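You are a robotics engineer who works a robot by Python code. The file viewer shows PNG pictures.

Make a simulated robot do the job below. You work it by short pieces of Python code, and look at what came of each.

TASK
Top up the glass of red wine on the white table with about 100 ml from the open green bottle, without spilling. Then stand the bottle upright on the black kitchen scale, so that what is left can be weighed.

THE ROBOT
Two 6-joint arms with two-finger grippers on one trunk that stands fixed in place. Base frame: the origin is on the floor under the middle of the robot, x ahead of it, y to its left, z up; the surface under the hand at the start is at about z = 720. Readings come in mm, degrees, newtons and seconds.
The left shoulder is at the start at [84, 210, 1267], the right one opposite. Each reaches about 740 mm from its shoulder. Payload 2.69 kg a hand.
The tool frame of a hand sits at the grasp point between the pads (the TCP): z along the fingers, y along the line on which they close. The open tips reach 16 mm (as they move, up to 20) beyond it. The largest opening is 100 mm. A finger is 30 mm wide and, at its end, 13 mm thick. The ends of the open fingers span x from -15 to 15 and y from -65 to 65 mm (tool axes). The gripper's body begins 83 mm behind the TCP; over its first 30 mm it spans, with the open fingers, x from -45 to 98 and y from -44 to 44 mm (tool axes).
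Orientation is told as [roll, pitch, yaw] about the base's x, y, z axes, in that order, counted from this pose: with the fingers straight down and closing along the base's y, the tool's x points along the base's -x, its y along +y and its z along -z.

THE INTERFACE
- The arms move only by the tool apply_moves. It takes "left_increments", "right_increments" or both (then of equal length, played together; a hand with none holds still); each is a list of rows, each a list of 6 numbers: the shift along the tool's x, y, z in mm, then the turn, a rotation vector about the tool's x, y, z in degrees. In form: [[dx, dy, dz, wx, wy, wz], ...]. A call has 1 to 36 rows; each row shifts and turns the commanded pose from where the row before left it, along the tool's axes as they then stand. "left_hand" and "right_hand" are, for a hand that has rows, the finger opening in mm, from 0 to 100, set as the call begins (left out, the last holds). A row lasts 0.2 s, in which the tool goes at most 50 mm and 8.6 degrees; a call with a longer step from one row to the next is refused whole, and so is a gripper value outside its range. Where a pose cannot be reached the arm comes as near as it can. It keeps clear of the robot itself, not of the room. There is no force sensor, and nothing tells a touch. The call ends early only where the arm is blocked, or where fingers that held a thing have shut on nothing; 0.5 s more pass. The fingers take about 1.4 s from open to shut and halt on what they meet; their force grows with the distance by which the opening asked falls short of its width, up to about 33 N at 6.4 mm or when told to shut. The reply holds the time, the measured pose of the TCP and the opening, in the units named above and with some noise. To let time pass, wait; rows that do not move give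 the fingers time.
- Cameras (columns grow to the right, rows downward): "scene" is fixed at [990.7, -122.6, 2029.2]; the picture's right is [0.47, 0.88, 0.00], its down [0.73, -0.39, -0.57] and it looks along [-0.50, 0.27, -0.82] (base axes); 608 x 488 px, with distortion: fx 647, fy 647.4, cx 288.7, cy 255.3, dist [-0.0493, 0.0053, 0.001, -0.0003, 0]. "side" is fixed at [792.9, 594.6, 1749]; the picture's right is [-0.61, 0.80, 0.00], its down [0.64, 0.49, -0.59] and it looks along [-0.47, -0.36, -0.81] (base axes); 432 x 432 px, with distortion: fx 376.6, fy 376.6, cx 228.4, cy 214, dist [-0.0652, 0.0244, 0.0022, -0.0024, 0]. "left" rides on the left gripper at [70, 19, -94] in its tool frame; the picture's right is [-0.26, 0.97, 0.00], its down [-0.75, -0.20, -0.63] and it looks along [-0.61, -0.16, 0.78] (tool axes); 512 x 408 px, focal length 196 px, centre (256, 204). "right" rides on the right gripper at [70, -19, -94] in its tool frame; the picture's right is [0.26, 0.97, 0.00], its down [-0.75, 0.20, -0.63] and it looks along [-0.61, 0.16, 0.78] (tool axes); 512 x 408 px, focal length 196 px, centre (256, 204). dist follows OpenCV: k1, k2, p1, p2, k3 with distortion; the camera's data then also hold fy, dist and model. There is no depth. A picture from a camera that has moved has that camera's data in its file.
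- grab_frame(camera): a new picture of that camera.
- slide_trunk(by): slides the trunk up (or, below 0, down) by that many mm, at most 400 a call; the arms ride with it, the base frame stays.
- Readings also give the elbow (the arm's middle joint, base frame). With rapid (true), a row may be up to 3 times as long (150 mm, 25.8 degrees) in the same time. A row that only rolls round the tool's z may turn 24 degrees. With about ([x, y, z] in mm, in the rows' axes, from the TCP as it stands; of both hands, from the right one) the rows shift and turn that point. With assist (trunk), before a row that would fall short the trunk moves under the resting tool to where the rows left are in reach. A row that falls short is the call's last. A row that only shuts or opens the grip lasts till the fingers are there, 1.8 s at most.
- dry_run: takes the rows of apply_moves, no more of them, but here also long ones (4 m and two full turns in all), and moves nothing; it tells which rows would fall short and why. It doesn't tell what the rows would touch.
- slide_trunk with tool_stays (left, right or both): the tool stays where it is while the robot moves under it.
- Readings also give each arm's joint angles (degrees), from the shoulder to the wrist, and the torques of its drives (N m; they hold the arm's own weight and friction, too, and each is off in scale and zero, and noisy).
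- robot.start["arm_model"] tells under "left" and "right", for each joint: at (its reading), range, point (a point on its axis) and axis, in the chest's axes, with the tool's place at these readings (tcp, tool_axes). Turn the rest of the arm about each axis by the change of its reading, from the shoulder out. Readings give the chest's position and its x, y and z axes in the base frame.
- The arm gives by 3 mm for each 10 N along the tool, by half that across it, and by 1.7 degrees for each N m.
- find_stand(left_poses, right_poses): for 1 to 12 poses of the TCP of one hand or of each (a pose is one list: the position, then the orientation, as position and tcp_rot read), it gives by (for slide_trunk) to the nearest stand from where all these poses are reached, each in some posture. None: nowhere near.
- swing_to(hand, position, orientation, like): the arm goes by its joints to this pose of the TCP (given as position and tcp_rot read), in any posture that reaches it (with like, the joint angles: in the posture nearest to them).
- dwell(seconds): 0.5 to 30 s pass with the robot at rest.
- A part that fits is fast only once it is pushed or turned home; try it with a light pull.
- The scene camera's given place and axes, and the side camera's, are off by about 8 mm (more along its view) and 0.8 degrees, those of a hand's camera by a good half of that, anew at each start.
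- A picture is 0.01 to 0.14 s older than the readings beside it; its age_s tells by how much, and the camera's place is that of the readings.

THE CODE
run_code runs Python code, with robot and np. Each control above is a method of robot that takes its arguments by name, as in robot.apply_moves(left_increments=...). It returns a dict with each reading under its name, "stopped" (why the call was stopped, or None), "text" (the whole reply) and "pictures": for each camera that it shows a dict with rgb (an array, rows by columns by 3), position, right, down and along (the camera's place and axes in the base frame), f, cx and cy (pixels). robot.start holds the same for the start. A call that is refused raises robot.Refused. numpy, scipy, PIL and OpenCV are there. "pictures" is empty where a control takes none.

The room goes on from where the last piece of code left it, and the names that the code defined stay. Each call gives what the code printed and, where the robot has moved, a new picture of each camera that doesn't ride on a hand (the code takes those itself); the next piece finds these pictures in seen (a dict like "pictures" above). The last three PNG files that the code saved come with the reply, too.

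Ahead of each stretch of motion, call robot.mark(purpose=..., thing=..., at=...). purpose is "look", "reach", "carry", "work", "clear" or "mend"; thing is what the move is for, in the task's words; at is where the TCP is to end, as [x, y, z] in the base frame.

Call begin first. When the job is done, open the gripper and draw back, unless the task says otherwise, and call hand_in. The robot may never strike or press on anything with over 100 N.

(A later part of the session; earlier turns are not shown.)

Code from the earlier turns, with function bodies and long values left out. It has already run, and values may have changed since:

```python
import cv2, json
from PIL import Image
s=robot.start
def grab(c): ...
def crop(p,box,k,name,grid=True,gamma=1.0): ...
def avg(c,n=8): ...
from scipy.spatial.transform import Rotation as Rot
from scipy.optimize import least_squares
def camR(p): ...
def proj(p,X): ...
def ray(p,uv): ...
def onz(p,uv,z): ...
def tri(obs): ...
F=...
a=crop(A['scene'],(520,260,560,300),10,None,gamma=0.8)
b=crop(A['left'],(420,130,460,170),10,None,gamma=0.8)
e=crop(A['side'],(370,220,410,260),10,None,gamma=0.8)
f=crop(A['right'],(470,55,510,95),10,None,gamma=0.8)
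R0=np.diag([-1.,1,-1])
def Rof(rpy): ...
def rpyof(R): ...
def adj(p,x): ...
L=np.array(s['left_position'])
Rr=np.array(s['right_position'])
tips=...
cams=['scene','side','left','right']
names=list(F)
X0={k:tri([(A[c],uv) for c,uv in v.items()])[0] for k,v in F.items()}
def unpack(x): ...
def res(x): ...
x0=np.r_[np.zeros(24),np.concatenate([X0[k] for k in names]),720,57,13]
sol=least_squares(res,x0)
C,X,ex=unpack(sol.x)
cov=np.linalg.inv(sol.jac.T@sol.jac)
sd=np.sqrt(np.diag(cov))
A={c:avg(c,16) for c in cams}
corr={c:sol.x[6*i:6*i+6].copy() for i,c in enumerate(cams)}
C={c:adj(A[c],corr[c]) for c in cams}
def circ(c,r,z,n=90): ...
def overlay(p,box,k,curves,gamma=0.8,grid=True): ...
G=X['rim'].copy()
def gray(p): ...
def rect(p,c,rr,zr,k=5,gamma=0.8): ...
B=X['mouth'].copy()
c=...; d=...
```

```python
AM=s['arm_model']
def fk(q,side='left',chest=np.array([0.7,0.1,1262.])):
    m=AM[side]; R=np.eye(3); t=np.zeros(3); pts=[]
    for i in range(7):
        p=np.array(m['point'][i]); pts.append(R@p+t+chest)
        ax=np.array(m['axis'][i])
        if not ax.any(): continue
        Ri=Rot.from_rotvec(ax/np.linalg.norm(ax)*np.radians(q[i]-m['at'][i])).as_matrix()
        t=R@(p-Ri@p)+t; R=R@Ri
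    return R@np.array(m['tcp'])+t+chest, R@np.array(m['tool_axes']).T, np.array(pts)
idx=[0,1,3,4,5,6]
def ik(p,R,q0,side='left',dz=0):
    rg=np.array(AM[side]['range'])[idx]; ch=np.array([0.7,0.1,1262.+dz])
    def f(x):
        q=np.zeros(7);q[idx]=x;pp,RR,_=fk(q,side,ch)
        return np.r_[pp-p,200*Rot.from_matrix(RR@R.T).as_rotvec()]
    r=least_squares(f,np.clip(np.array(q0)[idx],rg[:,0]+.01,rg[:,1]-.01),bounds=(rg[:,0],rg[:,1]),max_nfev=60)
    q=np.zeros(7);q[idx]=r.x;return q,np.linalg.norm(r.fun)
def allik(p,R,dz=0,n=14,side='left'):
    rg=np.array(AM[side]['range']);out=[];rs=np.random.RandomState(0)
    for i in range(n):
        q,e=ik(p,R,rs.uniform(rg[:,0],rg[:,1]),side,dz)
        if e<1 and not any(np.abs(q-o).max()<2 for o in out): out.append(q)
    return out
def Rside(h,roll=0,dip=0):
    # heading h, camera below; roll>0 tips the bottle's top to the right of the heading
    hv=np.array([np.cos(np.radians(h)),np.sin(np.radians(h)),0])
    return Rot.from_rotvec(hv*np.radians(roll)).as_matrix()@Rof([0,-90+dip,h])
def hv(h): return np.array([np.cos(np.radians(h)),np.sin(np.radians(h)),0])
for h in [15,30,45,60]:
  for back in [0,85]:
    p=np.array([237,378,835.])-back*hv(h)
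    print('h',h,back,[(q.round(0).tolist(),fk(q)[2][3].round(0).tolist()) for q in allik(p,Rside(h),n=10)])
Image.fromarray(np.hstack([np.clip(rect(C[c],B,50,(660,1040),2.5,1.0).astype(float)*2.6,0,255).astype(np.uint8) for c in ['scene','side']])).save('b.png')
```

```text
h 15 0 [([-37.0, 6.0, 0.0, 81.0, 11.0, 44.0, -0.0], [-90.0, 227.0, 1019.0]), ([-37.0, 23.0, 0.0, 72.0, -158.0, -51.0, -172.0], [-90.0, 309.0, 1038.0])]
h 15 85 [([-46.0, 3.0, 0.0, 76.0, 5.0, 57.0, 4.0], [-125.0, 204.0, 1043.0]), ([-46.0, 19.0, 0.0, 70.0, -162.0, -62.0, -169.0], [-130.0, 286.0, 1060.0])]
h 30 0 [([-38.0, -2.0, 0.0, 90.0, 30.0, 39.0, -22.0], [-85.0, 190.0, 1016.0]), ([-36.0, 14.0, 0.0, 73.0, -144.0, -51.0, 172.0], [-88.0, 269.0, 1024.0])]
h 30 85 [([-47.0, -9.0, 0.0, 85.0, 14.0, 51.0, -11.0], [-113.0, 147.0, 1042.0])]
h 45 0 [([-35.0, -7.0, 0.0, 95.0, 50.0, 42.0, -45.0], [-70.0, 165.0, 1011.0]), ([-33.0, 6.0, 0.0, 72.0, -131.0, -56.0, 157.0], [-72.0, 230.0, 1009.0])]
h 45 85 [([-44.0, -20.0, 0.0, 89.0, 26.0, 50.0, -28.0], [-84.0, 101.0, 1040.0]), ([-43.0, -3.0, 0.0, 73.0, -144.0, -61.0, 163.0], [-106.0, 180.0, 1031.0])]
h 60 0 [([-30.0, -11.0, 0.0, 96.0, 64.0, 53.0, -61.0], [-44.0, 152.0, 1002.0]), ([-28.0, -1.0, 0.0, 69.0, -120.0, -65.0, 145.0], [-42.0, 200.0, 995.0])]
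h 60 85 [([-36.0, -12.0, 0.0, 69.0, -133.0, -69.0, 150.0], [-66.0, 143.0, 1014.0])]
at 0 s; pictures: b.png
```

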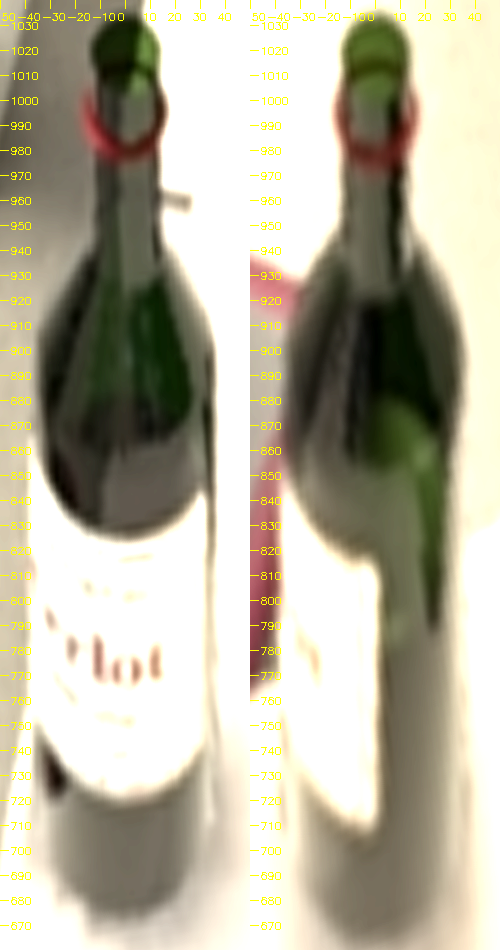

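```python
def pourpose(h,th,lip,Lg=185,rl=13.5):
    R=Rside(h,th); return np.array(lip)-R@np.array([-Lg,-rl,0]),R
for h in [-20,-10,0,10,20,30,40]:
    p,R=pourpose(h,88,[603,105,972])
    print('pour h',h,p,[(q.round(0).tolist(),fk(q)[2][3].round(0).tolist()) for q in allik(p,R,n=10)])
    p,R=pourpose(h,45,[603,125,1010])
    print('   45 ',h,p,[(q.round(0).tolist(),fk(q)[2][3].round(0).tolist()) for q in allik(p,R,n=10)])
cs=[(367.5,197),(451.5,216.5),(441,268.5),(353.5,247)]; cd=[(302.5,273.5),(356.5,267.3),(382,337.5),(323,347)]
SC=np.array([onz(C['scene'],u,739.6) for u in cs]); SD=np.array([onz(C['side'],u,739.6) for u in cd]); print(SC,SC.mean(0),SD,SD.mean(0))
for h in [30,45,60,75]:
    p=np.array([270,604,855.])
    print('scale h',h,[(q.round(0).tolist(),fk(q)[2][3].round(0).tolist()) for q in allik(p,Rside(h),n=10)])
print('cabinet', onz(C['scene'],(301,196),0), onz(C['scene'],(170,152),0), onz(C['side'],(400,260),0),onz(C['side'],(322,82),0))
print('post',onz(C['right'],(200,212),720),onz(C['left'],(237,275),720))
```

```text
pour h -20 [666.4  279.18 979.04] [([31.0, 17.0, 0.0, 37.0, -36.0, 34.0, -38.0], [253.0, 281.0, 1044.0]), ([27.0, 25.0, 0.0, 65.0, 106.0, -23.0, -169.0], [235.0, 320.0, 1046.0])]
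   45  -20 [651.01 256.9  888.73] []
pour h -10 [635.19 287.54 979.04] [([20.0, 14.0, 0.0, 59.0, -33.0, 16.0, -42.0], [201.0, 272.0, 1009.0]), ([17.0, 16.0, 0.0, 81.0, 56.0, -11.0, -128.0], [189.0, 284.0, 1007.0])]
   45  -10 [627.37 263.23 888.73] [([27.0, 8.0, 0.0, 32.0, -10.0, 34.0, -28.0], [231.0, 237.0, 1019.0])]
pour h 0 [603.   290.36 979.04] []
   45  0 [603.   265.36 888.73] [([16.0, 3.0, 0.0, 57.0, 14.0, 17.0, -55.0], [181.0, 219.0, 994.0])]
pour h 10 [570.81 287.54 979.04] [([6.0, 13.0, 0.0, 77.0, -113.0, -11.0, 38.0], [132.0, 275.0, 987.0]), ([5.0, 18.0, 0.0, 98.0, 150.0, 19.0, 138.0], [127.0, 299.0, 992.0])]
   45  10 [578.63 263.23 888.73] [([12.0, 11.0, 0.0, 54.0, -152.0, -24.0, 120.0], [162.0, 263.0, 992.0]), ([9.0, 3.0, 0.0, 79.0, 81.0, 12.0, -123.0], [145.0, 223.0, 983.0])]
pour h 20 [539.6  279.18 979.04] [([2.0, 3.0, 0.0, 82.0, -103.0, -21.0, 19.0], [110.0, 224.0, 976.0]), ([1.0, 8.0, 0.0, 107.0, 134.0, 28.0, 142.0], [102.0, 250.0, 977.0])]
   45  20 [554.99 256.9  888.73] [([9.0, 4.0, 0.0, 55.0, -135.0, -32.0, 100.0], [147.0, 229.0, 983.0])]
pour h 30 [510.32 265.53 979.04] [([-0.0, -7.0, 0.0, 84.0, -107.0, -31.0, 14.0], [96.0, 179.0, 976.0]), ([-3.0, -6.0, 0.0, 112.0, 116.0, 32.0, 145.0], [84.0, 183.0, 975.0])]
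   45  30 [532.82 246.56 888.73] [([9.0, -3.0, 0.0, 54.0, -128.0, -43.0, 88.0], [142.0, 195.0, 982.0]), ([6.0, -11.0, 0.0, 82.0, 75.0, 33.0, -130.0], [124.0, 158.0, 983.0])]
pour h 40 [483.85 246.99 979.04] [([-2.0, -15.0, 0.0, 83.0, -115.0, -42.0, 14.0], [90.0, 137.0, 984.0]), ([-5.0, -21.0, 0.0, 111.0, 92.0, 34.0, 154.0], [77.0, 108.0, 993.0])]
   45  40 [512.78 232.52 888.73] [([11.0, -9.0, 0.0, 49.0, -123.0, -56.0, 83.0], [148.0, 164.0, 987.0]), ([7.0, -17.0, 0.0, 78.0, 68.0, 46.0, -128.0], [130.0, 127.0, 992.0])]
[[125.73 573.77 739.6 ]
 [281.43 730.08 739.6 ]
 [399.84 611.29 739.6 ]
 [246.07 457.34 739.6 ]] [263.27 593.12 739.6 ] [[243.8  456.86 739.6 ]
 [126.35 577.85 739.6 ]
 [279.94 730.44 739.6 ]
 [398.73 613.35 739.6 ]] [262.21 594.63 739.6 ]
scale h 30 [([-22.0, 33.0, 0.0, 64.0, 50.0, 42.0, -4.0], [-16.0, 364.0, 1031.0]), ([-19.0, 42.0, 0.0, 39.0, -142.0, -53.0, -157.0], [4.0, 404.0, 1055.0])]
scale h 45 [([-24.0, 33.0, 0.0, 79.0, 86.0, 43.0, -39.0], [-22.0, 364.0, 1033.0])]
scale h 60 [([-20.0, 31.0, 0.0, 82.0, 104.0, 54.0, -58.0], [-4.0, 359.0, 1024.0]), ([-17.0, 30.0, 0.0, 51.0, -99.0, -52.0, 157.0], [10.0, 356.0, 1018.0])]
scale h 75 [([-13.0, 29.0, 0.0, 80.0, 112.0, 68.0, -68.0], [31.0, 353.0, 1013.0]), ([-10.0, 25.0, 0.0, 49.0, -85.0, -62.0, 143.0], [45.0, 336.0, 1002.0])]
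cabinet [-500.61  736.53    0.  ] [-984.7  355.1    0. ] [-545.86  734.      0.  ] [-1714.01  -379.91     0.  ]
post [1092.02 -104.83  720.  ] [1096.78  -86.03  720.  ]
at 0 s; pictures: none, as the robot has not moved
```

```python
# camera housing extent in the tool frame (right hand seen by the side camera)
for uv in [(81,38),(80,50),(66,35),(67,31),(72,42)]:
    o,d=ray(C['side'],uv)
    for yy in (-30,-19,0):
        t=(Rr[1]+yy-o[1])/d[1]; print(uv,yy,R0.T@(o+t*d-Rr),end=' | ')
    print()
print(proj(C['side'],Rr+R0@[70,-19,-94]))
from scipy.spatial.transform import Slerp
from scipy.interpolate import CubicSpline, PchipInterpolator
def rows_from(p0,R0_,poses):
    rows=[];p,R=p0,R0_
    for pn,Rn in poses:
        rows.append([float(v) for v in np.r_[R.T@(pn-p),np.degrees(Rot.from_matrix(R.T@Rn).as_rotvec())]]);p,R=pn,Rn
    return rows
def ease(n,a=0.25,b=0.25):
    t=(np.arange(n)+0.5)/n; v=np.minimum(1,np.minimum(t/a if a else 1,(1-t)/b if b else 1))*np.ones(n); v=np.sin(v*np.pi/2); return np.cumsum(v)/v.sum()
def bez(P,u):
    P=[np.array(p,float) for p in P]
    while len(P)>1: P=[(1-u)*a+u*b for a,b in zip(P[:-1],P[1:])]
    return P[0]
def track(poses,q):
    for p,R in poses:
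        qn,e=ik(p,R,q); pts=fk(qn)[2]
        print(p.round(0),qn[idx].round(0),'dq %.0f'%np.abs(qn-q).max(),'err %.1f'%e,'elb',pts[3].round(0),'wr',pts[5].round(0)); q=qn
    return q
HG=20; ZG=848
pre=np.array([237,378,ZG])-95*hv(HG)
cur_p=np.array(s['left_position']);cur_R=R0.copy()
sl=Slerp([0,1],Rot.from_matrix([cur_R,Rside(HG)]))
poses=[(bez([cur_p,[190,330,1130],[135,345,960],pre],u),sl(u**1.3).as_matrix()) for u in np.clip(ease(22),0,1)]
q=track(poses,np.array(s['left_joint angles']))
rows=rows_from(cur_p,cur_R,poses)
print(np.linalg.norm(np.array(rows)[:,:3],axis=1).max(),np.linalg.norm(np.array(rows)[:,3:],axis=1).max())
print(robot.dry_run(left_increments=rows)['text'])
```

```text
(81, 38) -30 [ 102.4  -30.  -102.6] | (81, 38) -19 [  95.92  -19.   -108.9 ] | (81, 38) 0 [  84.74   -0.   -119.76] | 
(80, 50) -30 [ 92.57 -30.   -82.99] | (80, 50) -19 [ 86.27 -19.   -89.63] | (80, 50) 0 [  75.39   -0.   -101.1 ] | 
(66, 35) -30 [  75.17  -30.   -120.32] | (66, 35) -19 [  69.18  -19.   -126.3 ] | (66, 35) 0 [  58.82   -0.   -136.63] | 
(67, 31) -30 [  79.64  -30.   -125.87] | (67, 31) -19 [  73.57  -19.   -131.76] | (67, 31) 0 [  63.08   -0.   -141.92] | 
(72, 42) -30 [  82.03  -30.   -103.85] | (72, 42) -19 [  75.91  -19.   -110.12] | (72, 42) 0 [  65.35   -0.   -120.95] | 
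[[72.22 51.66]]
[ 175.  272. 1259.] [  51.  103.  135.  -41.  110. -116.] dq 4 err 0.0 elb [ 117.  481. 1363.] wr [ 175.  272. 1464.]
[ 176.  276. 1250.] [  56.   94.  137.  -41.  115. -105.] dq 10 err 2.0 elb [ 157.  481. 1339.] wr [ 174.  273. 1455.]
[ 177.  282. 1235.] [  55.   91.  140.  -44.  115. -103.] dq 3 err 9.0 elb [ 166.  481. 1331.] wr [ 172.  268. 1441.]
[ 177.  289. 1216.] [ 54.  89. 144. -47. 115. -99.] dq 4 err 17.4 elb [ 175.  480. 1322.] wr [ 169.  264. 1423.]
[ 177.  297. 1193.] [  46.   94.  144.  -54.  111. -106.] dq 8 err 32.0 elb [ 152.  486. 1325.] wr [ 180.  263. 1407.]
[ 176.  304. 1169.] [  37.   98.  144.  -61.  106. -112.] dq 9 err 49.4 elb [ 132.  488. 1331.] wr [ 192.  265. 1387.]
[ 174.  310. 1145.] [  26.  102.  144.  -69.   98. -117.] dq 11 err 66.7 elb [ 114.  488. 1340.] wr [ 203.  269. 1361.]
[ 172.  316. 1121.] [  12.  108.  144.  -78.   86. -120.] dq 14 err 82.5 elb [ 100.  483. 1359.] wr [ 211.  276. 1329.]
[ 169.  322. 1096.] [  -5.  117.  144.  -89.   68. -118.] dq 19 err 95.4 elb [ 101.  468. 1392.] wr [ 212.  286. 1288.]
[ 166.  326. 1072.] [ -24.  127.  144. -106.   47. -107.] dq 21 err 104.1 elb [ 128.  448. 1417.] wr [ 199.  304. 1242.]
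[ 162.  330. 1048.] [ -34.  121.  144. -125.   44.  -99.] dq 19 err 109.7 elb [ 121.  466. 1387.] wr [ 178.  327. 1202.]
[ 159.  334. 1023.] [ -51.   97.  144. -164.   43.  -96.] dq 39 err 109.6 elb [  34.  496. 1302.] wr [ 110.  353. 1123.]
[156. 337. 999.] [ -50.   85.  144. -164.   47. -106.] dq 12 err 103.7 elb [  -8.  492. 1262.] wr [  99.  340. 1108.]
[152. 339. 976.] [ -50.   78.  144. -164.   50. -113.] dq 8 err 104.4 elb [ -34.  483. 1235.] wr [  95.  330. 1098.]
[150. 341. 953.] [ -49.   72.  144. -164.   51. -117.] dq 5 err 112.5 elb [ -50.  474. 1215.] wr [  93.  321. 1092.]
[148. 343. 930.] [ -48.   68.  144. -164.   53. -120.] dq 4 err 127.1 elb [ -61.  465. 1200.] wr [  92.  315. 1088.]
[146. 344. 909.] [ -66.   30.  106. -152.  -32. -172.] dq 85 err 27.5 elb [-191.  311. 1157.] wr [-52. 306. 960.]
[146. 345. 888.] [ -61.   24.   98. -156.  -39. -172.] dq 7 err 18.1 elb [-184.  291. 1129.] wr [-52. 296. 927.]
[146. 345. 871.] [ -57.   21.   90. -158.  -46. -172.] dq 8 err 11.9 elb [-172.  279. 1104.] wr [-51. 289. 895.]
[147. 345. 859.] [ -53.   18.   82. -159.  -54. -172.] dq 8 err 8.1 elb [-158.  272. 1085.] wr [-50. 283. 869.]
[147. 345. 851.] [ -50.   17.   77. -159.  -58. -172.] dq 5 err 5.9 elb [-148.  269. 1072.] wr [-48. 280. 852.]
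[148. 346. 848.] [ -49.   16.   75. -160.  -60. -172.] dq 2 err 5.1 elb [-144.  268. 1068.] wr [-47. 279. 847.]
25.169248969233912 6.198217961288708
left hand would fall short: row 3, 4, 5, 6, 7, 8, 9, 10, 11, 12, 13, 14, 15, 16, 17, 18, 19, 20, 21 (row 3: joint 5 at its end (1 is at the shoulder); short by 17.0 mm and 2.0 degrees; another posture of the arm reaches the last pose; with assist the robot looks for a place from which the rows are in reach)
at 0 s; pictures: scene, side
```

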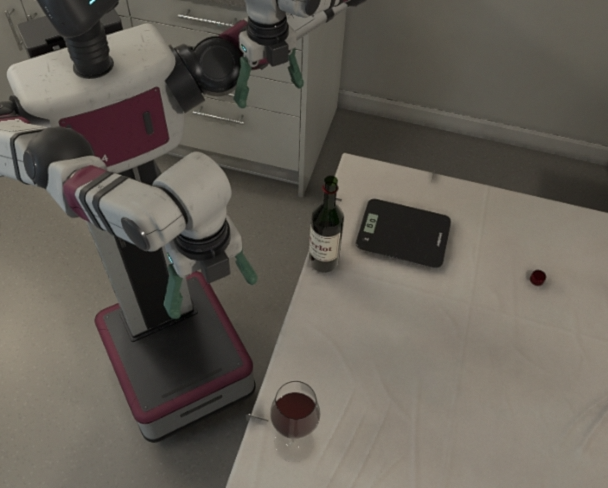

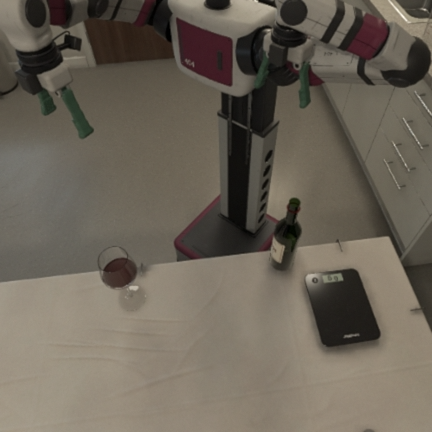

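```python
q0=np.array(s['left_joint angles'])
# hand as spheres in the tool frame (x,y,z,r)
HS=np.array([[0,sy*57,z,16] for sy in(-1,1) for z in (5,-20,-45,-70)]+[[0,0,-115,55],[0,0,-160,55],[0,0,-205,60],[80,19,-108,26],[-40,0,-100,28]],float)
def bottle_d(Pt,B=np.array([237.2,378.])):
    r=np.linalg.norm(Pt[:,:2]-B,axis=1); z=Pt[:,2]
    d1=np.hypot(np.maximum(r-37,0),np.maximum(z-925,0)); d2=np.hypot(np.maximum(r-17,0),np.maximum(z-1020,0))
    return np.minimum(d1,d2)
def table_d(Pt):
    return np.hypot(np.maximum((548-Pt[:,0]-Pt[:,1])/1.414,0),np.maximum(Pt[:,2]-722,0))
def body_d(Pt):
    d1=np.linalg.norm(np.maximum(np.abs(Pt[:,:2]-[0,0])-[80,85],0),axis=1)
    d2=np.linalg.norm(np.maximum(np.abs(Pt-[50,0,1262])-[100,150,130],0),axis=1)
    d3=np.linalg.norm(Pt-[84,210,1268],axis=1)-75
    return np.minimum(np.minimum(d1,d2),d3)
def clear(p,R):
    Pt=p+HS[:,:3]@R.T
    return (bottle_d(Pt)-HS[:,3]).min(),(table_d(Pt)-HS[:,3]).min(),(body_d(Pt)-HS[:,3]).min()
for HG in (10,20):
    pre=np.array([237,378,ZG])-100*hv(HG)
    q1,e=ik(pre,Rside(HG),[-46,3,0,76,5,57,4]);print(q1,e)
    for u in np.linspace(0,1,13):
        q=q0+(q1-q0)*u;p,R,pts=fk(q);print(p.round(0),R[:,2],R[:,0],pts[3].round(0),np.round(clear(p,R)))
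```

```text
[-48.83   6.28   0.    76.13   1.92  60.47   8.92] 1.0692601612184506e-10
[ 175.  271. 1265.] [ 0.  0. -1.] [-1. -0. -0.] [ 101.  478. 1375.] [232. 522.   0.]
[ 185.  246. 1262.] [-0.17 -0.25 -0.95] [-0.97 -0.15  0.21] [ 130.  486. 1340.] [224. 509.  22.]
[ 199.  227. 1263.] [-0.32 -0.49 -0.81] [-0.84 -0.25  0.48] [ 149.  490. 1296.] [229. 507.  20.]
[ 217.  216. 1264.] [-0.41 -0.69 -0.6 ] [-0.6  -0.29  0.74] [ 155.  490. 1247.] [241. 513.  12.]
[ 241.  214. 1263.] [-0.41 -0.85 -0.32] [-0.27 -0.22  0.94] [ 148.  484. 1197.] [220. 507.  19.]
[ 269.  222. 1252.] [-0.33 -0.94 -0.03] [ 0.12 -0.08  0.99] [ 130.  472. 1149.] [179. 466.  42.]
[ 297.  241. 1229.] [-0.15 -0.96  0.23] [0.48 0.13 0.87] [ 100.  453. 1105.] [126. 399.  78.]
[ 319.  267. 1189.] [ 0.09 -0.9   0.43] [0.74 0.35 0.57] [  62.  428. 1070.] [ 54. 319. 121.]
[ 327.  298. 1134.] [ 0.36 -0.76  0.54] [0.84 0.51 0.16] [  19.  396. 1045.] [-10. 241. 170.]
[ 316.  329. 1066.] [ 0.63 -0.56  0.54] [ 0.76  0.58 -0.28] [ -26.  359. 1031.] [-55. 173. 217.]
[281. 353. 990.] [ 0.84 -0.32  0.44] [ 0.54  0.51 -0.67] [ -70.  316. 1029.] [-33. 119. 240.]
[221. 366. 915.] [ 0.97 -0.07  0.25] [ 0.26  0.3  -0.92] [-108.  269. 1037.] [ -5.  73. 227.]
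[139. 361. 848.] [0.98 0.17 0.  ] [-0. -0. -1.] [-138.  219. 1055.] [ 58.  95. 180.]
[-50.4   -2.31   0.    82.78   6.19  54.57   0.74] 2.7703180524543576e-13
[ 175.  271. 1265.] [ 0.  0. -1.] [-1. -0. -0.] [ 101.  478. 1375.] [232. 522.   0.]
[ 183.  244. 1260.] [-0.18 -0.26 -0.95] [-0.97 -0.12  0.21] [ 133.  487. 1337.] [223. 507.  19.]
[ 194.  222. 1262.] [-0.34 -0.5  -0.8 ] [-0.85 -0.2   0.48] [ 152.  490. 1290.] [228. 505.  17.]
[ 211.  209. 1265.] [-0.43 -0.71 -0.55] [-0.63 -0.21  0.75] [ 158.  488. 1237.] [243. 513.   6.]
[ 234.  206. 1267.] [-0.44 -0.86 -0.25] [-0.3  -0.12  0.94] [ 150.  480. 1183.] [219. 504.  12.]
[ 263.  214. 1259.] [-0.34 -0.94  0.06] [0.07 0.04 1.  ] [ 129.  464. 1132.] [179. 463.  34.]
[ 292.  233. 1238.] [-0.15 -0.93  0.34] [0.42 0.25 0.87] [  97.  441. 1087.] [109. 386.  70.]
[ 316.  261. 1200.] [ 0.1  -0.83  0.55] [0.68 0.46 0.57] [  56.  410. 1052.] [ 32. 306. 113.]
[ 327.  293. 1144.] [ 0.39 -0.66  0.65] [0.77 0.61 0.16] [  11.  373. 1029.] [-28. 230. 161.]
[ 317.  324. 1074.] [ 0.66 -0.42  0.63] [ 0.7   0.66 -0.29] [ -35.  329. 1018.] [-55. 164. 203.]
[283. 346. 996.] [ 0.86 -0.16  0.49] [ 0.49  0.56 -0.67] [ -77.  281. 1020.] [-33. 118. 221.]
[224. 355. 917.] [0.96 0.11 0.27] [ 0.22  0.32 -0.92] [-111.  229. 1033.] [ -6.  74. 188.]
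[143. 344. 848.] [0.94 0.34 0.  ] [-0. -0. -1.] [-136.  176. 1055.] [ 58. 111. 129.]
at 0 s; pictures: none, as the robot has not moved
```

```python
import time
def fkb(Q,side='left',chest=np.array([0.7,0.1,1262.])):
    m=AM[side]; n=len(Q); R=np.tile(np.eye(3),(n,1,1)); t=np.zeros((n,3))
    for j,i in enumerate(idx):
        p=np.array(m['point'][i]); ax=np.array(m['axis'][i]); ax=ax/np.linalg.norm(ax)
        Ri=Rot.from_rotvec(np.outer(np.radians(Q[:,j]-m['at'][i]),ax)).as_matrix()
        t=np.einsum('nij,nj->ni',R,p-Ri@p)+t; R=R@Ri
    return R@np.array(m['tcp'])+t+chest, R@np.array(m['tool_axes']).T
from scipy.interpolate import BSpline
rg=np.array(AM['left']['range'])[idx]
def plan(qa,qb,init,K=8,N=40):
    kn=np.r_[[0]*3,np.linspace(0,1,K-2),[1]*3]; M=BSpline.design_matrix(np.linspace(0,1,N),kn,3).toarray()
    def path(x): return M@np.vstack([qa,x.reshape(-1,6),qb])
    def f(x):
        Q=path(x);p,R=fkb(Q); Pt=(p[:,None]+np.einsum('nij,kj->nki',R,HS[:,:3])).reshape(-1,3); rr=np.tile(HS[:,3],N)
        dR=Rot.from_matrix(np.einsum('nji,njk->nik',R[:-1],R[1:])).as_rotvec(degrees=True)
        return np.r_[np.diff(p,axis=0).ravel(),4*dR.ravel(),2*np.diff(Q,axis=0).ravel(),2*np.diff(p,2,axis=0).ravel(),
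            3*np.maximum(50-bottle_d(Pt)+rr,0),3*np.maximum(40-table_d(Pt)+rr,0),2*np.maximum(np.repeat(np.minimum(30,np.arange(N)*5),len(HS))-body_d(Pt)+rr,0),
            8*np.maximum(Q-rg[:,1]+6,0).ravel(),8*np.maximum(rg[:,0]+8-Q,0).ravel(),4*np.maximum(25-Q[:,4],0)]
    r=least_squares(f,init.ravel(),max_nfev=80); return path(r.x),r.cost
best={}
rs=np.random.RandomState(1)
for HG in (5,20):
    pre=np.array([237,378,ZG])-100*hv(HG)
    q1,e=ik(pre,Rside(HG),[-46,3,0,76,5,57,4])
    for tr in range(5):
        init=np.linspace(q0[idx],q1[idx],8)[1:-1]+(rs.randn(6)*25*np.sin(np.linspace(0,np.pi,8))[1:-1,None] if tr else 0)
        Q,c=plan(q0[idx],q1[idx],init);print(HG,round(c),end='; ')
        if HG not in best or c<best[HG][1]: best[HG]=(Q,c)
    print()
    Q=best[HG][0];p,R=fkb(Q)
    for i in range(0,40,3): print(Q[i].round(0),p[i].round(0),R[i][:,2],R[i][:,0],np.round(clear(p[i],R[i])))
```

```text
5 23042; 5 23042; 5 24540; 5 23042; 5 23042; 
[  50.  108.  134.  -40.  108. -120.] [ 175.  271. 1265.] [ 0.  0. -1.] [-1. -0. -0.] [232. 522.   0.]
[  32.  103.  129.  -39.  109. -112.] [ 175.  271. 1246.] [-0.3  -0.15 -0.94] [-0.92 -0.2   0.33] [214. 500.  15.]
[  17.   97.  123.  -36.  109. -105.] [ 173.  271. 1228.] [-0.53 -0.34 -0.78] [-0.7  -0.33  0.63] [205. 486.  30.]
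[  1.  90. 119. -32. 109. -98.] [ 168.  272. 1210.] [-0.66 -0.54 -0.52] [-0.37 -0.37  0.85] [182. 475.  35.]
[-13.  84. 114. -27. 109. -92.] [ 159.  277. 1194.] [-0.66 -0.72 -0.22] [ 0.01 -0.3   0.95] [130. 428.  30.]
[-26.  76. 110. -23. 109. -84.] [ 151.  285. 1178.] [-0.52 -0.85  0.07] [ 0.39 -0.16  0.91] [ 91. 382.  30.]
[-35.  65. 106. -18. 109. -73.] [ 143.  297. 1160.] [-0.29 -0.91  0.31] [0.68 0.04 0.73] [ 54. 313.  39.]
[-41.  53. 101. -14. 109. -60.] [ 137.  309. 1136.] [-0.01 -0.87  0.5 ] [0.85 0.25 0.46] [ 49. 252.  58.]
[-44.  41.  95. -11. 107. -45.] [ 134.  320. 1103.] [ 0.26 -0.75  0.61] [0.9  0.42 0.14] [ 62. 197.  91.]
[-46.  31.  88.  -8. 104. -32.] [ 135.  331. 1061.] [ 0.51 -0.58  0.64] [ 0.84  0.51 -0.21] [ 74. 154. 136.]
[-46.  22.  82.  -6.  97. -20.] [ 138.  340. 1012.] [ 0.72 -0.38  0.58] [ 0.69  0.5  -0.53] [ 73. 138. 192.]
[-47.  16.  77.  -3.  89.  -9.] [139. 350. 960.] [ 0.88 -0.18  0.44] [ 0.47  0.4  -0.79] [ 65. 114. 205.]
[-48.  12.  74.  -1.  77.   2.] [138. 360. 905.] [ 0.97 -0.02  0.24] [ 0.23  0.22 -0.95] [ 50.  85. 205.]
[-47.  10.  72.  -0.  64.  13.] [137. 369. 848.] [1.   0.09 0.  ] [-0. -0. -1.] [ 58.  84. 205.]
20 23413; 20 23888; 20 23413; 20 23413; 20 23413; 
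[  50.  108.  134.  -40.  108. -120.] [ 175.  271. 1265.] [ 0.  0. -1.] [-1. -0. -0.] [232. 522.   0.]
[  32.  102.  128.  -38.  109. -113.] [ 177.  269. 1248.] [-0.31 -0.18 -0.93] [-0.92 -0.18  0.34] [214. 501.  15.]
[  17.   95.  122.  -34.  109. -107.] [ 176.  268. 1232.] [-0.54 -0.38 -0.75] [-0.71 -0.27  0.65] [205. 486.  29.]
[   1.   89.  117.  -30.  109. -102.] [ 171.  271. 1216.] [-0.66 -0.59 -0.46] [-0.38 -0.27  0.89] [180. 477.  34.]
[-15.  82. 114. -24. 109. -97.] [ 162.  277. 1201.] [-0.64 -0.76 -0.13] [-0.   -0.17  0.99] [127. 425.  30.]
[-28.  73. 110. -19. 109. -90.] [ 152.  289. 1186.] [-0.47 -0.87  0.18] [0.35 0.   0.94] [ 87. 368.  32.]
[-37.  62. 106. -14. 109. -79.] [ 145.  303. 1167.] [-0.21 -0.88  0.42] [0.61 0.22 0.76] [ 51. 298.  43.]
[-41.  48. 101. -10. 109. -65.] [ 138.  315. 1141.] [ 0.06 -0.79  0.61] [0.75 0.44 0.5 ] [ 50. 234.  64.]
[-44.  34.  96.  -7. 106. -50.] [ 137.  323. 1106.] [ 0.31 -0.62  0.72] [0.79 0.59 0.17] [ 65. 176.  95.]
[-45.  22.  91.  -4. 101. -38.] [ 140.  329. 1064.] [ 0.54 -0.39  0.74] [ 0.73  0.66 -0.19] [ 75. 144. 137.]
[-47.  13.  86.  -1.  93. -26.] [ 144.  334. 1014.] [ 0.73 -0.14  0.66] [ 0.59  0.62 -0.52] [ 73. 146. 186.]
[-48.   5.  84.   1.  82. -16.] [147. 338. 961.] [0.87 0.08 0.49] [ 0.4   0.48 -0.78] [ 62. 117. 177.]
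[-50.   0.  83.   4.  70.  -8.] [146. 341. 906.] [0.93 0.24 0.26] [ 0.2   0.26 -0.94] [ 53. 103. 146.]
[-50.  -2.  83.   6.  55.   1.] [143. 344. 848.] [0.94 0.34 0.  ] [-0. -0. -1.] [ 58. 111. 129.]
at 0 s; pictures: none, as the robot has not moved
```

```python
def plen(Q):
    p,R=fkb(Q); dR=Rot.from_matrix(np.einsum('nji,njk->nik',R[:-1],R[1:])).as_rotvec(degrees=True)
    return round(np.linalg.norm(np.diff(p,axis=0),axis=1).sum()),round(np.linalg.norm(dR,axis=1).sum())
for HG in (-10,-20,-35):
    pre=np.array([237,378,ZG])-100*hv(HG)
    q1,e=ik(pre,Rside(HG),[-46,3,0,76,5,57,4]); print(HG,q1,e)
    for tr in range(4):
        init=np.linspace(q0[idx],q1[idx],8)[1:-1]+(rs.randn(6)*25*np.sin(np.linspace(0,np.pi,8))[1:-1,None] if tr else 0)
        if tr==1: init[:,3]-=70*np.sin(np.linspace(0,np.pi,8))[1:-1]
        Q,c=plan(q0[idx],q1[idx],init);print(HG,round(c),plen(Q),end='; ')
        if HG not in best or c<best[HG][1]: best[HG]=(Q,c)
    print()
    Q=best[HG][0];p,R=fkb(Q)
    for i in range(0,40,3): print(Q[i].round(0),p[i].round(0),R[i][:,2],R[i][:,0],np.round(clear(p[i],R[i])))
print(plen(best[5][0]),plen(best[20][0]))
```

```text
-10 [-40.7   21.15   0.    55.93  -6.94  78.25  21.75] 4.3781867495997155e-13
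-10 22725 (445, 285); -10 22725 (445, 285); -10 22725 (445, 285); -10 22725 (445, 285); 
[  50.  108.  134.  -40.  108. -120.] [ 175.  271. 1265.] [ 0.  0. -1.] [-1. -0. -0.] [232. 522.   0.]
[  33.  104.  130.  -39.  109. -111.] [ 173.  273. 1244.] [-0.29 -0.12 -0.95] [-0.92 -0.23  0.31] [214. 500.  15.]
[  17.   98.  125.  -37.  109. -102.] [ 170.  273. 1224.] [-0.52 -0.29 -0.8 ] [-0.7  -0.39  0.6 ] [206. 486.  30.]
[  2.  92. 120. -34. 109. -95.] [ 164.  274. 1205.] [-0.66 -0.48 -0.58] [-0.37 -0.46  0.81] [184. 465.  35.]
[-12.  86. 116. -31. 109. -88.] [ 156.  278. 1187.] [-0.68 -0.66 -0.31] [ 0.02 -0.44  0.9 ] [134. 432.  30.]
[-25.  78. 111. -27. 109. -79.] [ 148.  284. 1170.] [-0.57 -0.82 -0.04] [ 0.4  -0.33  0.85] [ 95. 389.  30.]
[-34.  69. 106. -23. 109. -68.] [ 140.  293. 1151.] [-0.36 -0.91  0.19] [ 0.72 -0.15  0.68] [ 59. 330.  36.]
[-41.  58. 100. -20. 109. -55.] [ 134.  304. 1128.] [-0.1  -0.92  0.37] [0.91 0.06 0.41] [ 49. 271.  54.]
[-44.  48.  93. -16. 109. -41.] [ 131.  319. 1098.] [ 0.17 -0.86  0.48] [0.97 0.24 0.09] [ 55. 218.  88.]
[-45.  39.  84. -13. 107. -28.] [ 130.  336. 1057.] [ 0.43 -0.75  0.51] [ 0.9   0.35 -0.24] [ 69. 170. 137.]
[-44.  32.  75. -11. 104. -15.] [ 131.  351. 1010.] [ 0.65 -0.59  0.48] [ 0.75  0.37 -0.55] [ 69. 137. 196.]
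[-44.  26.  67.  -9.  98.  -3.] [132. 367. 959.] [ 0.82 -0.43  0.37] [ 0.52  0.31 -0.79] [ 62. 116. 219.]
[-43.  23.  61.  -7.  89.   9.] [133. 382. 905.] [ 0.94 -0.28  0.21] [ 0.26  0.18 -0.95] [ 50.  70. 230.]
[-41.  21.  56.  -7.  78.  22.] [139. 395. 848.] [ 0.98 -0.17  0.  ] [-0. -0. -1.] [ 58.  47. 243.]
-20 [-32.81  26.93   0.    39.83 -12.79  91.22  25.7 ] 5.76247784605099e-13
-20 23548 (450, 283); -20 23548 (450, 283); -20 23548 (450, 283); -20 23548 (450, 283); 
[  50.  108.  134.  -40.  108. -120.] [ 175.  271. 1265.] [ 0.  0. -1.] [-1. -0. -0.] [232. 522.   0.]
[  33.  104.  130.  -40.  109. -110.] [ 172.  274. 1244.] [-0.28 -0.1  -0.95] [-0.92 -0.25  0.3 ] [215. 501.  15.]
[  17.  100.  126.  -38.  109. -101.] [ 168.  276. 1223.] [-0.51 -0.25 -0.82] [-0.7  -0.43  0.57] [208. 487.  31.]
[  3.  95. 121. -36. 109. -92.] [ 162.  278. 1204.] [-0.66 -0.43 -0.62] [-0.37 -0.54  0.76] [189. 459.  35.]
[-11.  89. 116. -33. 109. -84.] [ 156.  281. 1185.] [-0.69 -0.62 -0.38] [ 0.03 -0.54  0.84] [141. 430.  30.]
[-23.  82. 111. -30. 109. -75.] [ 149.  287. 1166.] [-0.6  -0.79 -0.13] [ 0.42 -0.45  0.79] [103. 398.  30.]
[-33.  73. 105. -26. 109. -64.] [ 143.  296. 1146.] [-0.42 -0.9   0.08] [ 0.74 -0.28  0.61] [ 67. 347.  37.]
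[-40.  64.  99. -23. 109. -52.] [ 137.  308. 1123.] [-0.17 -0.95  0.25] [ 0.93 -0.08  0.35] [ 49. 290.  56.]
[-43.  54.  91. -20. 109. -39.] [ 134.  325. 1093.] [ 0.1  -0.93  0.35] [0.99 0.12 0.04] [ 53. 239.  92.]
[-43.  46.  81. -17. 109. -25.] [ 132.  345. 1054.] [ 0.35 -0.85  0.39] [ 0.93  0.25 -0.28] [ 67. 191. 142.]
[-42.  39.  70. -15. 107. -12.] [ 132.  364. 1009.] [ 0.57 -0.73  0.38] [ 0.77  0.3  -0.57] [ 61. 149. 202.]
[-40.  33.  60. -13. 104.   1.] [132. 382. 960.] [ 0.74 -0.59  0.31] [ 0.54  0.26 -0.8 ] [ 58. 121. 237.]
[-38.  30.  50. -12.  98.  13.] [134. 399. 908.] [ 0.87 -0.46  0.17] [ 0.27  0.16 -0.95] [ 50.  70. 249.]
[-33.  27.  40. -13.  91.  26.] [143. 412. 848.] [ 0.94 -0.34  0.  ] [-0.  0. -1.] [ 58.  26. 260.]
-35 [-15.21  33.92   0.     5.73 -27.37 114.05  24.14] 11.673721166369617
-35 25287 (453, 283); -35 25170 (456, 281); -35 25170 (456, 281); -35 25174 (455, 281); 
[  50.  108.  134.  -40.  108. -120.] [ 175.  271. 1265.] [ 0.  0. -1.] [-1. -0. -0.] [232. 522.   0.]
[  33.  105.  131.  -40.  109. -109.] [ 170.  276. 1242.] [-0.28 -0.08 -0.96] [-0.92 -0.26  0.29] [216. 501.  15.]
[ 17. 101. 127. -39. 109. -99.] [ 165.  278. 1221.] [-0.51 -0.21 -0.84] [-0.7  -0.47  0.54] [209. 482.  31.]
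[  2.  97. 122. -37. 109. -90.] [ 158.  280. 1200.] [-0.66 -0.38 -0.65] [-0.36 -0.6   0.72] [189. 452.  36.]
[-12.  91. 117. -35. 109. -81.] [ 150.  284. 1180.] [-0.71 -0.57 -0.42] [ 0.04 -0.62  0.78] [143. 421.  31.]
[-24.  84. 112. -32. 109. -72.] [ 143.  289. 1160.] [-0.64 -0.75 -0.19] [ 0.44 -0.55  0.71] [106. 390.  30.]
[-33.  76. 105. -29. 109. -61.] [ 137.  297. 1139.] [-0.46 -0.89  0.01] [ 0.76 -0.38  0.53] [ 62. 351.  37.]
[-40.  67.  98. -26. 109. -49.] [ 134.  310. 1114.] [-0.22 -0.96  0.16] [ 0.95 -0.17  0.26] [ 50. 300.  59.]
[-43.  59.  89. -23. 109. -36.] [ 134.  332. 1082.] [ 0.05 -0.97  0.23] [ 1.    0.04 -0.05] [ 50. 252. 100.]
[-42.  51.  76. -21. 109. -23.] [ 135.  360. 1041.] [ 0.31 -0.92  0.25] [ 0.91  0.21 -0.35] [ 77. 209. 158.]
[-39.  45.  63. -19. 109. -10.] [136. 388. 996.] [ 0.53 -0.82  0.22] [ 0.72  0.3  -0.62] [ 50. 169. 224.]
[-35.  40.  49. -19. 108.   3.] [140. 410. 948.] [ 0.69 -0.71  0.15] [ 0.48  0.29 -0.83] [ 58. 128. 271.]
[-28.  37.  32. -21. 108.  15.] [147. 427. 899.] [ 0.79 -0.61  0.06] [ 0.22  0.19 -0.96] [ 51.  73. 281.]
[-15.  34.   6. -27. 114.  24.] [156. 430. 855.] [ 0.83 -0.56 -0.03] [-0.03  0.02 -1.  ] [ 53.  30. 283.]
(439, 287) (440, 289)
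at 0 s; pictures: none, as the robot has not moved
```

```python
def plan2(qa,qb,init,wR=10,wp=0.7,K=8,N=40):
    kn=np.r_[[0]*3,np.linspace(0,1,K-2),[1]*3]; M=BSpline.design_matrix(np.linspace(0,1,N),kn,3).toarray()
    def path(x): return M@np.vstack([qa,x.reshape(-1,6),qb])
    def f(x):
        Q=path(x);p,R=fkb(Q); Pt=(p[:,None]+np.einsum('nij,kj->nki',R,HS[:,:3])).reshape(-1,3); rr=np.tile(HS[:,3],N)
        dR=Rot.from_matrix(np.einsum('nji,njk->nik',R[:-1],R[1:])).as_rotvec(degrees=True)
        return np.r_[wp*np.diff(p,axis=0).ravel(),wR*dR.ravel(),2*np.diff(Q,axis=0).ravel(),2*np.diff(p,2,axis=0).ravel(),
            3*np.maximum(55-bottle_d(Pt)+rr,0),3*np.maximum(40-table_d(Pt)+rr,0),2*np.maximum(np.repeat(np.minimum(40,np.arange(N)*5),len(HS))-body_d(Pt)+rr,0),
            12*np.maximum(Q-rg[:,1]+7,0).ravel(),12*np.maximum(rg[:,0]+8-Q,0).ravel(),4*np.maximum(25-Q[:,4],0)]
    r=least_squares(f,init.ravel(),max_nfev=100); return path(r.x),r.cost
HG=5
pre=np.array([237,378,ZG])-100*hv(HG)
q1,e=ik(pre,Rside(HG),[-46,3,0,76,5,57,4]); out=[]
for tr in range(6):
    init=np.linspace(q0[idx],q1[idx],8)[1:-1]+(rs.randn(6)*30*np.sin(np.linspace(0,np.pi,8))[1:-1,None] if tr>1 else 0)
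    if tr%2==1: init[:,3]-=90*np.sin(np.linspace(0,np.pi,8))[1:-1]
    Q,c=plan2(q0[idx],q1[idx],init);print(round(c),plen(Q),end='; ');out.append((c,Q))
Q=min(out,key=lambda t:t[0])[1];p,R=fkb(Q);print()
for i in range(0,40,3):
    qq=np.zeros(7);qq[idx]=Q[i]
    print(Q[i].round(0),p[i].round(0),R[i][:,2],R[i][:,0],np.round(clear(p[i],R[i])),fk(qq)[2][3].round(0))
def jposes(Q,n,p_end,R_end):
    u=np.clip(ease(n,0.15,0.2),0,1); Qs=CubicSpline(np.linspace(0,1,len(Q)),Q)(u); p,R=fkb(Qs); p0_,_=fkb(Q[:1])
    return [(p[i]+(1-u[i])*(cur_p-p0_[0]),R[i]) for i in range(n-1)]+[(p_end,R_end)]
poses=jposes(Q,36,pre,Rside(HG)); rows=rows_from(cur_p,cur_R,poses)
print(np.linalg.norm(np.array(rows)[:,:3],axis=1).max(),np.linalg.norm(np.array(rows)[:,3:],axis=1).max())
print(robot.dry_run(left_increments=rows)['text'])
```

```text
109308 (534, 283); 108180 (586, 281); 109308 (534, 283); 109308 (533, 283); 108180 (586, 281); 108180 (586, 281); 
[  50.  108.  134.  -40.  108. -120.] [ 175.  271. 1265.] [ 0.  0. -1.] [-1. -0. -0.] [232. 522.   0.] [ 101.  478. 1375.]
[  38.   92.  131.  -39.  108. -108.] [ 180.  251. 1237.] [-0.26 -0.24 -0.93] [-0.96 -0.07  0.29] [201. 485.  15.] [ 152.  489. 1306.]
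[ 29.  73. 127. -39. 108. -98.] [ 188.  230. 1215.] [-0.47 -0.47 -0.75] [-0.83 -0.07  0.56] [185. 458.  33.] [ 180.  478. 1214.]
[ 23.  55. 121. -39. 108. -87.] [ 201.  206. 1203.] [-0.6  -0.65 -0.46] [-0.62  0.02  0.78] [186. 449.  38.] [ 190.  440. 1126.]
[ 19.  38. 114. -38. 108. -76.] [ 217.  184. 1202.] [-0.66 -0.74 -0.12] [-0.35  0.16  0.92] [168. 427.  36.] [ 189.  382. 1059.]
[ 14.  22. 108. -36. 108. -66.] [ 231.  167. 1199.] [-0.66 -0.71  0.23] [-0.03  0.34  0.94] [124. 369.  39.] [ 172.  315. 1011.]
[  6.   8. 104. -34. 108. -56.] [ 235.  157. 1186.] [-0.57 -0.6   0.56] [0.3  0.48 0.82] [ 83. 289.  40.] [131. 249. 982.]
[ -5.  -4. 100. -31. 108. -47.] [ 230.  157. 1162.] [-0.37 -0.45  0.81] [0.57 0.58 0.58] [ 69. 213.  41.] [ 74. 191. 974.]
[-17. -12.  96. -27. 108. -38.] [ 219.  168. 1127.] [-0.1  -0.28  0.95] [0.75 0.61 0.26] [ 55. 157.  51.] [ 16. 151. 985.]
[-29. -15.  91. -22. 106. -28.] [ 199.  190. 1080.] [ 0.21 -0.12  0.97] [ 0.81  0.57 -0.1 ] [ 64. 142.  78.] [ -34.  132. 1003.]
[-39. -13.  85. -15. 102. -19.] [ 173.  221. 1026.] [0.51 0.01 0.86] [ 0.75  0.47 -0.45] [ 60. 165.  74.] [ -77.  133. 1023.]
[-46.  -8.  80.  -8.  93.  -9.] [148. 264. 970.] [0.77 0.1  0.64] [ 0.58  0.33 -0.75] [ 84. 134.  99.] [-112.  154. 1040.]
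[-49.   1.  76.  -2.  80.   1.] [135. 317. 910.] [0.93 0.12 0.33] [ 0.31  0.17 -0.93] [ 54. 110. 147.] [-133.  193. 1051.]
[-47.  10.  72.  -0.  64.  13.] [137. 369. 848.] [1.   0.09 0.  ] [-0. -0. -1.] [ 58.  84. 205.] [-135.  241. 1054.]
32.883681288062036 9.208838013247926
left hand would fall short: row 21, 22, 23, 24, 25, 26, 27, 28, 29, 30, 31, 32, 33, 34, 35, 36 (row 21: the arm would meet the robot's body; short by 4.0 mm and 2.0 degrees; another posture of the arm reaches the last pose; with assist the robot looks for a place from which the rows are in reach)
at 0 s; pictures: scene, side
```

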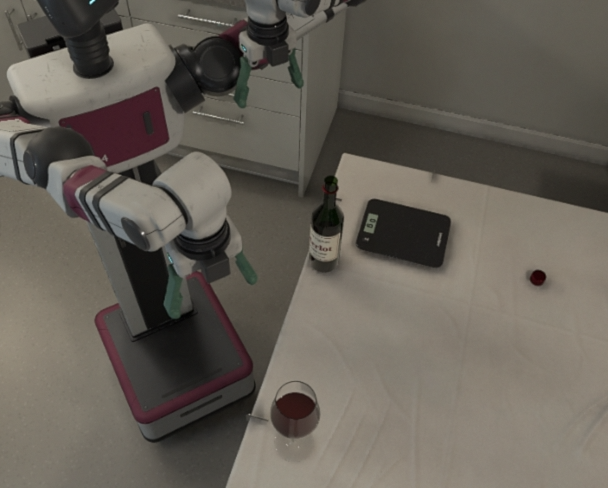

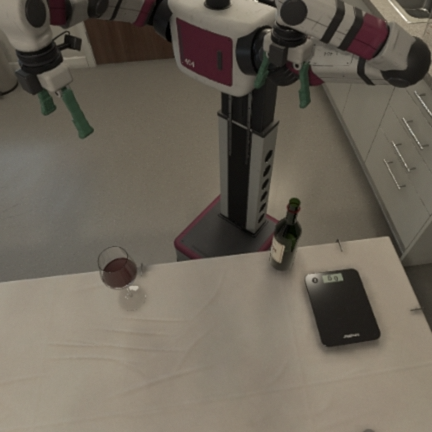

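```python
HG=5; pre=np.array([237,378,ZG])-100*hv(HG)
Q,c=plan2(q0[idx],q1[idx],best[5][0][np.round(np.linspace(0,39,8)).astype(int)][1:-1],wR=3,wp=1.2)
def jposes2(Q,n,p_end,R_end,a=0.06,b=0.08):
    cs=CubicSpline(np.linspace(0,1,len(Q)),Q); uu=np.linspace(0,1,400); p,R=fkb(cs(uu))
    d=np.linalg.norm(Rot.from_matrix(np.einsum('nji,njk->nik',R[:-1],R[1:])).as_rotvec(degrees=True),axis=1); S=np.r_[0,np.cumsum(d)]/d.sum()
    u=np.interp(ease(n,a,b),S,uu); p,R=fkb(cs(u)); p0_,_=fkb(Q[:1])
    return [(p[i]+(1-u[i])*(cur_p-p0_[0]),R[i]) for i in range(n-1)]+[(p_end,R_end)]
poses=jposes2(Q,36,pre,Rside(HG)); rows=rows_from(cur_p,cur_R,poses)
track(poses[::3],q0)
print(np.array([clear(*p) for p in poses]).min(0),plen(Q))
print(np.linalg.norm(np.array(rows)[:,:3],axis=1).max(),np.linalg.norm(np.array(rows)[:,3:],axis=1).max())
print(robot.dry_run(left_increments=rows)['text'])
```

```text
[ 175.  271. 1259.] [  47.  107.  134.  -41.  108. -118.] dq 2 err 0.0 elb [ 105.  480. 1370.] wr [ 183.  273. 1464.]
[ 172.  271. 1234.] [  28.  103.  129.  -40.  108. -111.] dq 20 err 0.0 elb [ 113.  487. 1343.] wr [ 244.  303. 1423.]
[ 167.  273. 1209.] [ 14.  90. 124. -38. 112. -96.] dq 15 err 0.0 elb [ 123.  497. 1269.] wr [ 287.  346. 1358.]
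[ 157.  277. 1185.] [ -7.  88. 118. -35. 109. -96.] dq 21 err 0.0 elb [  84.  501. 1252.] wr [ 298.  394. 1277.]
[ 144.  282. 1164.] [-23.  82. 113. -31. 108. -91.] dq 16 err 0.0 elb [  39.  497. 1221.] wr [ 271.  439. 1195.]
[ 132.  290. 1142.] [-36.  72. 107. -27. 108. -82.] dq 13 err 0.0 elb [ -15.  481. 1193.] wr [ 215.  476. 1121.]
[ 124.  300. 1117.] [-43.  60. 100. -23. 108. -69.] dq 13 err 0.0 elb [ -68.  447. 1159.] wr [ 145.  494. 1054.]
[ 122.  311. 1084.] [-46.  45.  93. -18. 107. -53.] dq 16 err 0.0 elb [-108.  398. 1122.] wr [ 75. 487. 991.]
[ 124.  323. 1042.] [-48.  33.  85. -14. 103. -37.] dq 16 err 0.0 elb [-130.  346. 1093.] wr [ 15. 460. 936.]
[127. 337. 990.] [-48.  23.  78.  -9.  96. -22.] dq 15 err 0.0 elb [-139.  301. 1076.] wr [-33. 423. 894.]
[129. 351. 933.] [-49.  16.  74.  -5.  85.  -8.] dq 15 err 0.0 elb [-142.  266. 1065.] wr [-62. 384. 868.]
[134. 365. 871.] [-48.  11.  72.  -1.  70.   7.] dq 15 err 0.0 elb [-138.  244. 1057.] wr [-70. 356. 852.]
[52.74 83.14  2.24] (441, 292)
21.830130480209153 8.523465346382489
every row is in reach
at 0 s; pictures: scene, side
```

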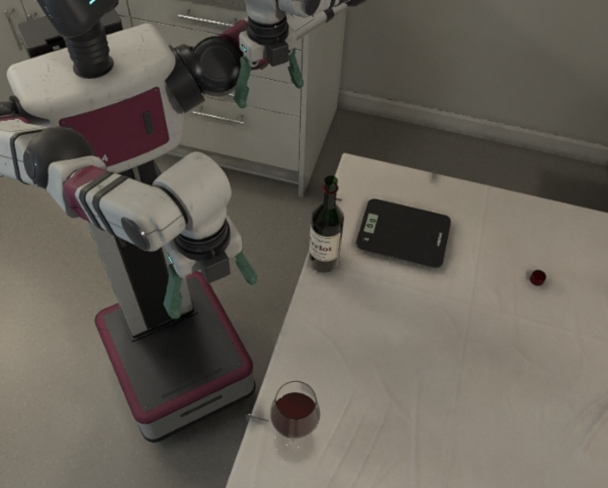

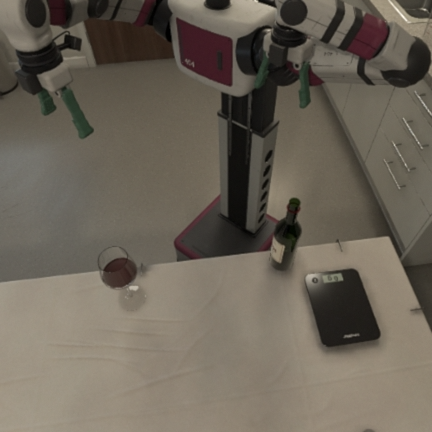

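```python
A0=A;C0=C
def show(r):
    print({k:r[k] for k in r if k.startswith('left') or k in('time','stopped','chest position','right_position')})
def go(poses,hand=None,quiet=False):
    global cur_p,cur_R,last
    rows=rows_from(cur_p,cur_R,poses); kw={} if hand is None else {'left_hand':hand}
    r=robot.apply_moves(left_increments=rows,**kw); cur_p,cur_R=np.array(poses[-1][0]),poses[-1][1]; last=r
    if not quiet: print(r['text']); print('cmd',cur_p,'roterr',Rot.from_matrix(Rof(r['left_tcp_rot'])@cur_R.T).as_rotvec(degrees=True))
    return r
robot.mark(purpose='reach',thing='open green bottle',at=[237,378,ZG])
r=go(poses,100)
print(r['pictures'].keys())
L1=avg('left',8); r_L1=r
crop(L1,(0,0,512,408),2,'a.png',grid=False,gamma=0.7)
```

```text
time: 7.6
left_position: [135.3, 368.0, 848.7]
left_tcp_rot: [-164.0, -89.8, 169.1]
left_width: 99.6
left_joint angles: [-47.9, 10.3, 0.0, 72.7, -0.1, 64.1, 12.6]
left_joint torques: [-6.82, 4.39, -0.01, 2.19, -0.33, 0.88, 0.11]
left_elbow: [-140.2, 239.3, 1052.2]
right_position: [526.7, 1.7, 1286.2]
right_tcp_rot: [0.0, 0.0, 0.0]
right_width: 100.0
right_joint angles: [116.3, 7.9, 0.0, 2.9, -156.7, 114.4, -161.0]
right_joint torques: [14.08, 6.46, 1.24, 3.42, 1.09, -0.04, 0.01]
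right_elbow: [327.4, -114.5, 1417.7]
left joints allow a turn about the tool's z of: [180.0, -160.0]
trunk travel left (down, up): [-818.0, 122.0]
chest position: [0.6, -0.1, 1262.4]
chest axes: [[1.0, 0.0, -0.0001], [0.0, 1.0, 0.0], [0.0001, 0.0, 1.0]]
cmd [137.38 369.28 848.  ] roterr [-0.04 -0.2   0.1 ]
dict_keys([])
at 8 s; pictures: scene, side, a.png
```

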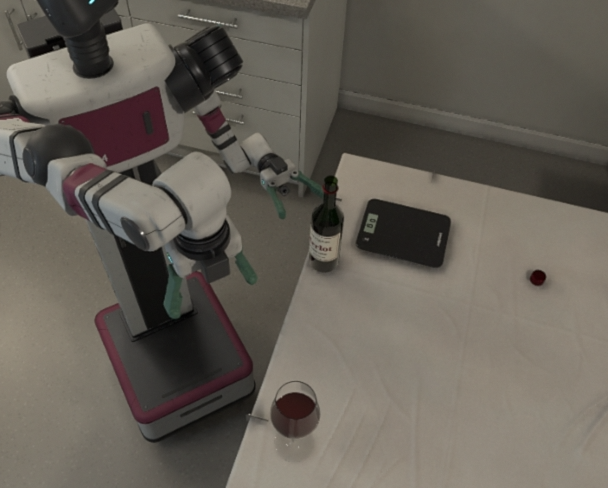

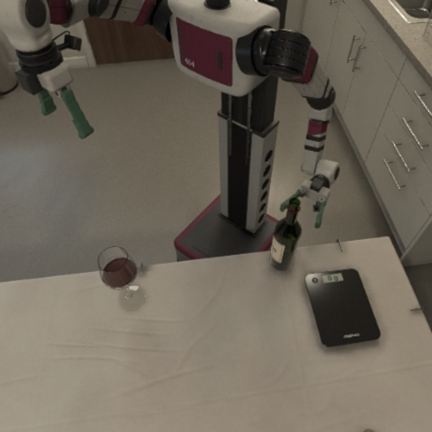

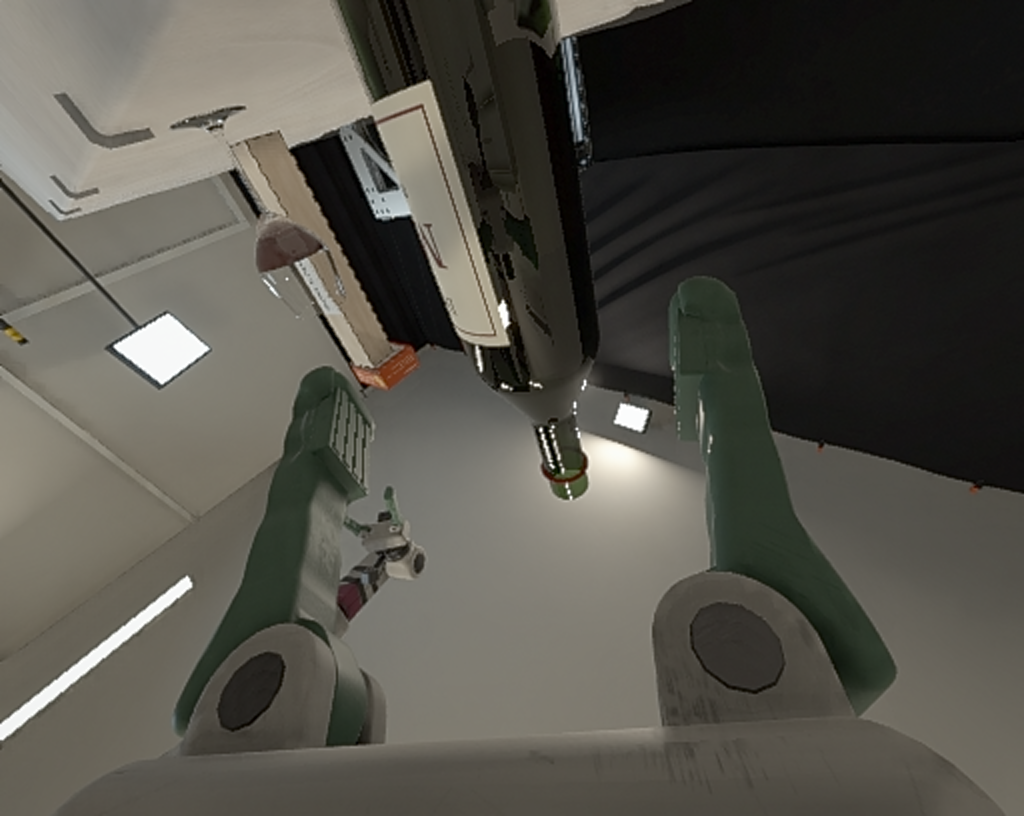

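```python
# hand camera correction expressed in the camera's own frame
Rc0=camR(A0['left']); lc=np.r_[Rc0@corr['left'][:3],Rc0@corr['left'][3:]]
def ladj(p,lc_=None):
    l=lc if lc_ is None else lc_; R=camR(p); return adj(p,np.r_[R.T@l[:3],R.T@l[3:]])
cL=ladj(L1); print(L1['position'],L1['along'])
prof=[(37,722),(37,770),(37,870),(37,900),(13.5,945),(13.5,1020)]
cur=[(circ(B,r_,z),(0,255,255)) for r_,z in prof]
Image.fromarray(overlay(cL,np.array([150,0,330,270]),4,cur,gamma=0.55)).save('a.png')
cur=[(circ(G,36,947.6),(0,255,255)),(circ(G,44.5,877),(0,255,0)),(circ(G,42,721),(0,255,255))]
Image.fromarray(np.hstack([overlay(cL,np.array([75,40,185,170]),7,cur,gamma=0.8),overlay(cL,np.array([115,95,185,165]),13,[],gamma=0.8)])).save('b.png')
crop(L1,(255,195,315,260),12,'c.png',gamma=0.8)
```

```text
[ 40.7 379.1 777.7] [ 0.79 -0.09  0.61]
at 8 s; pictures: a.png, b.png, c.png
```

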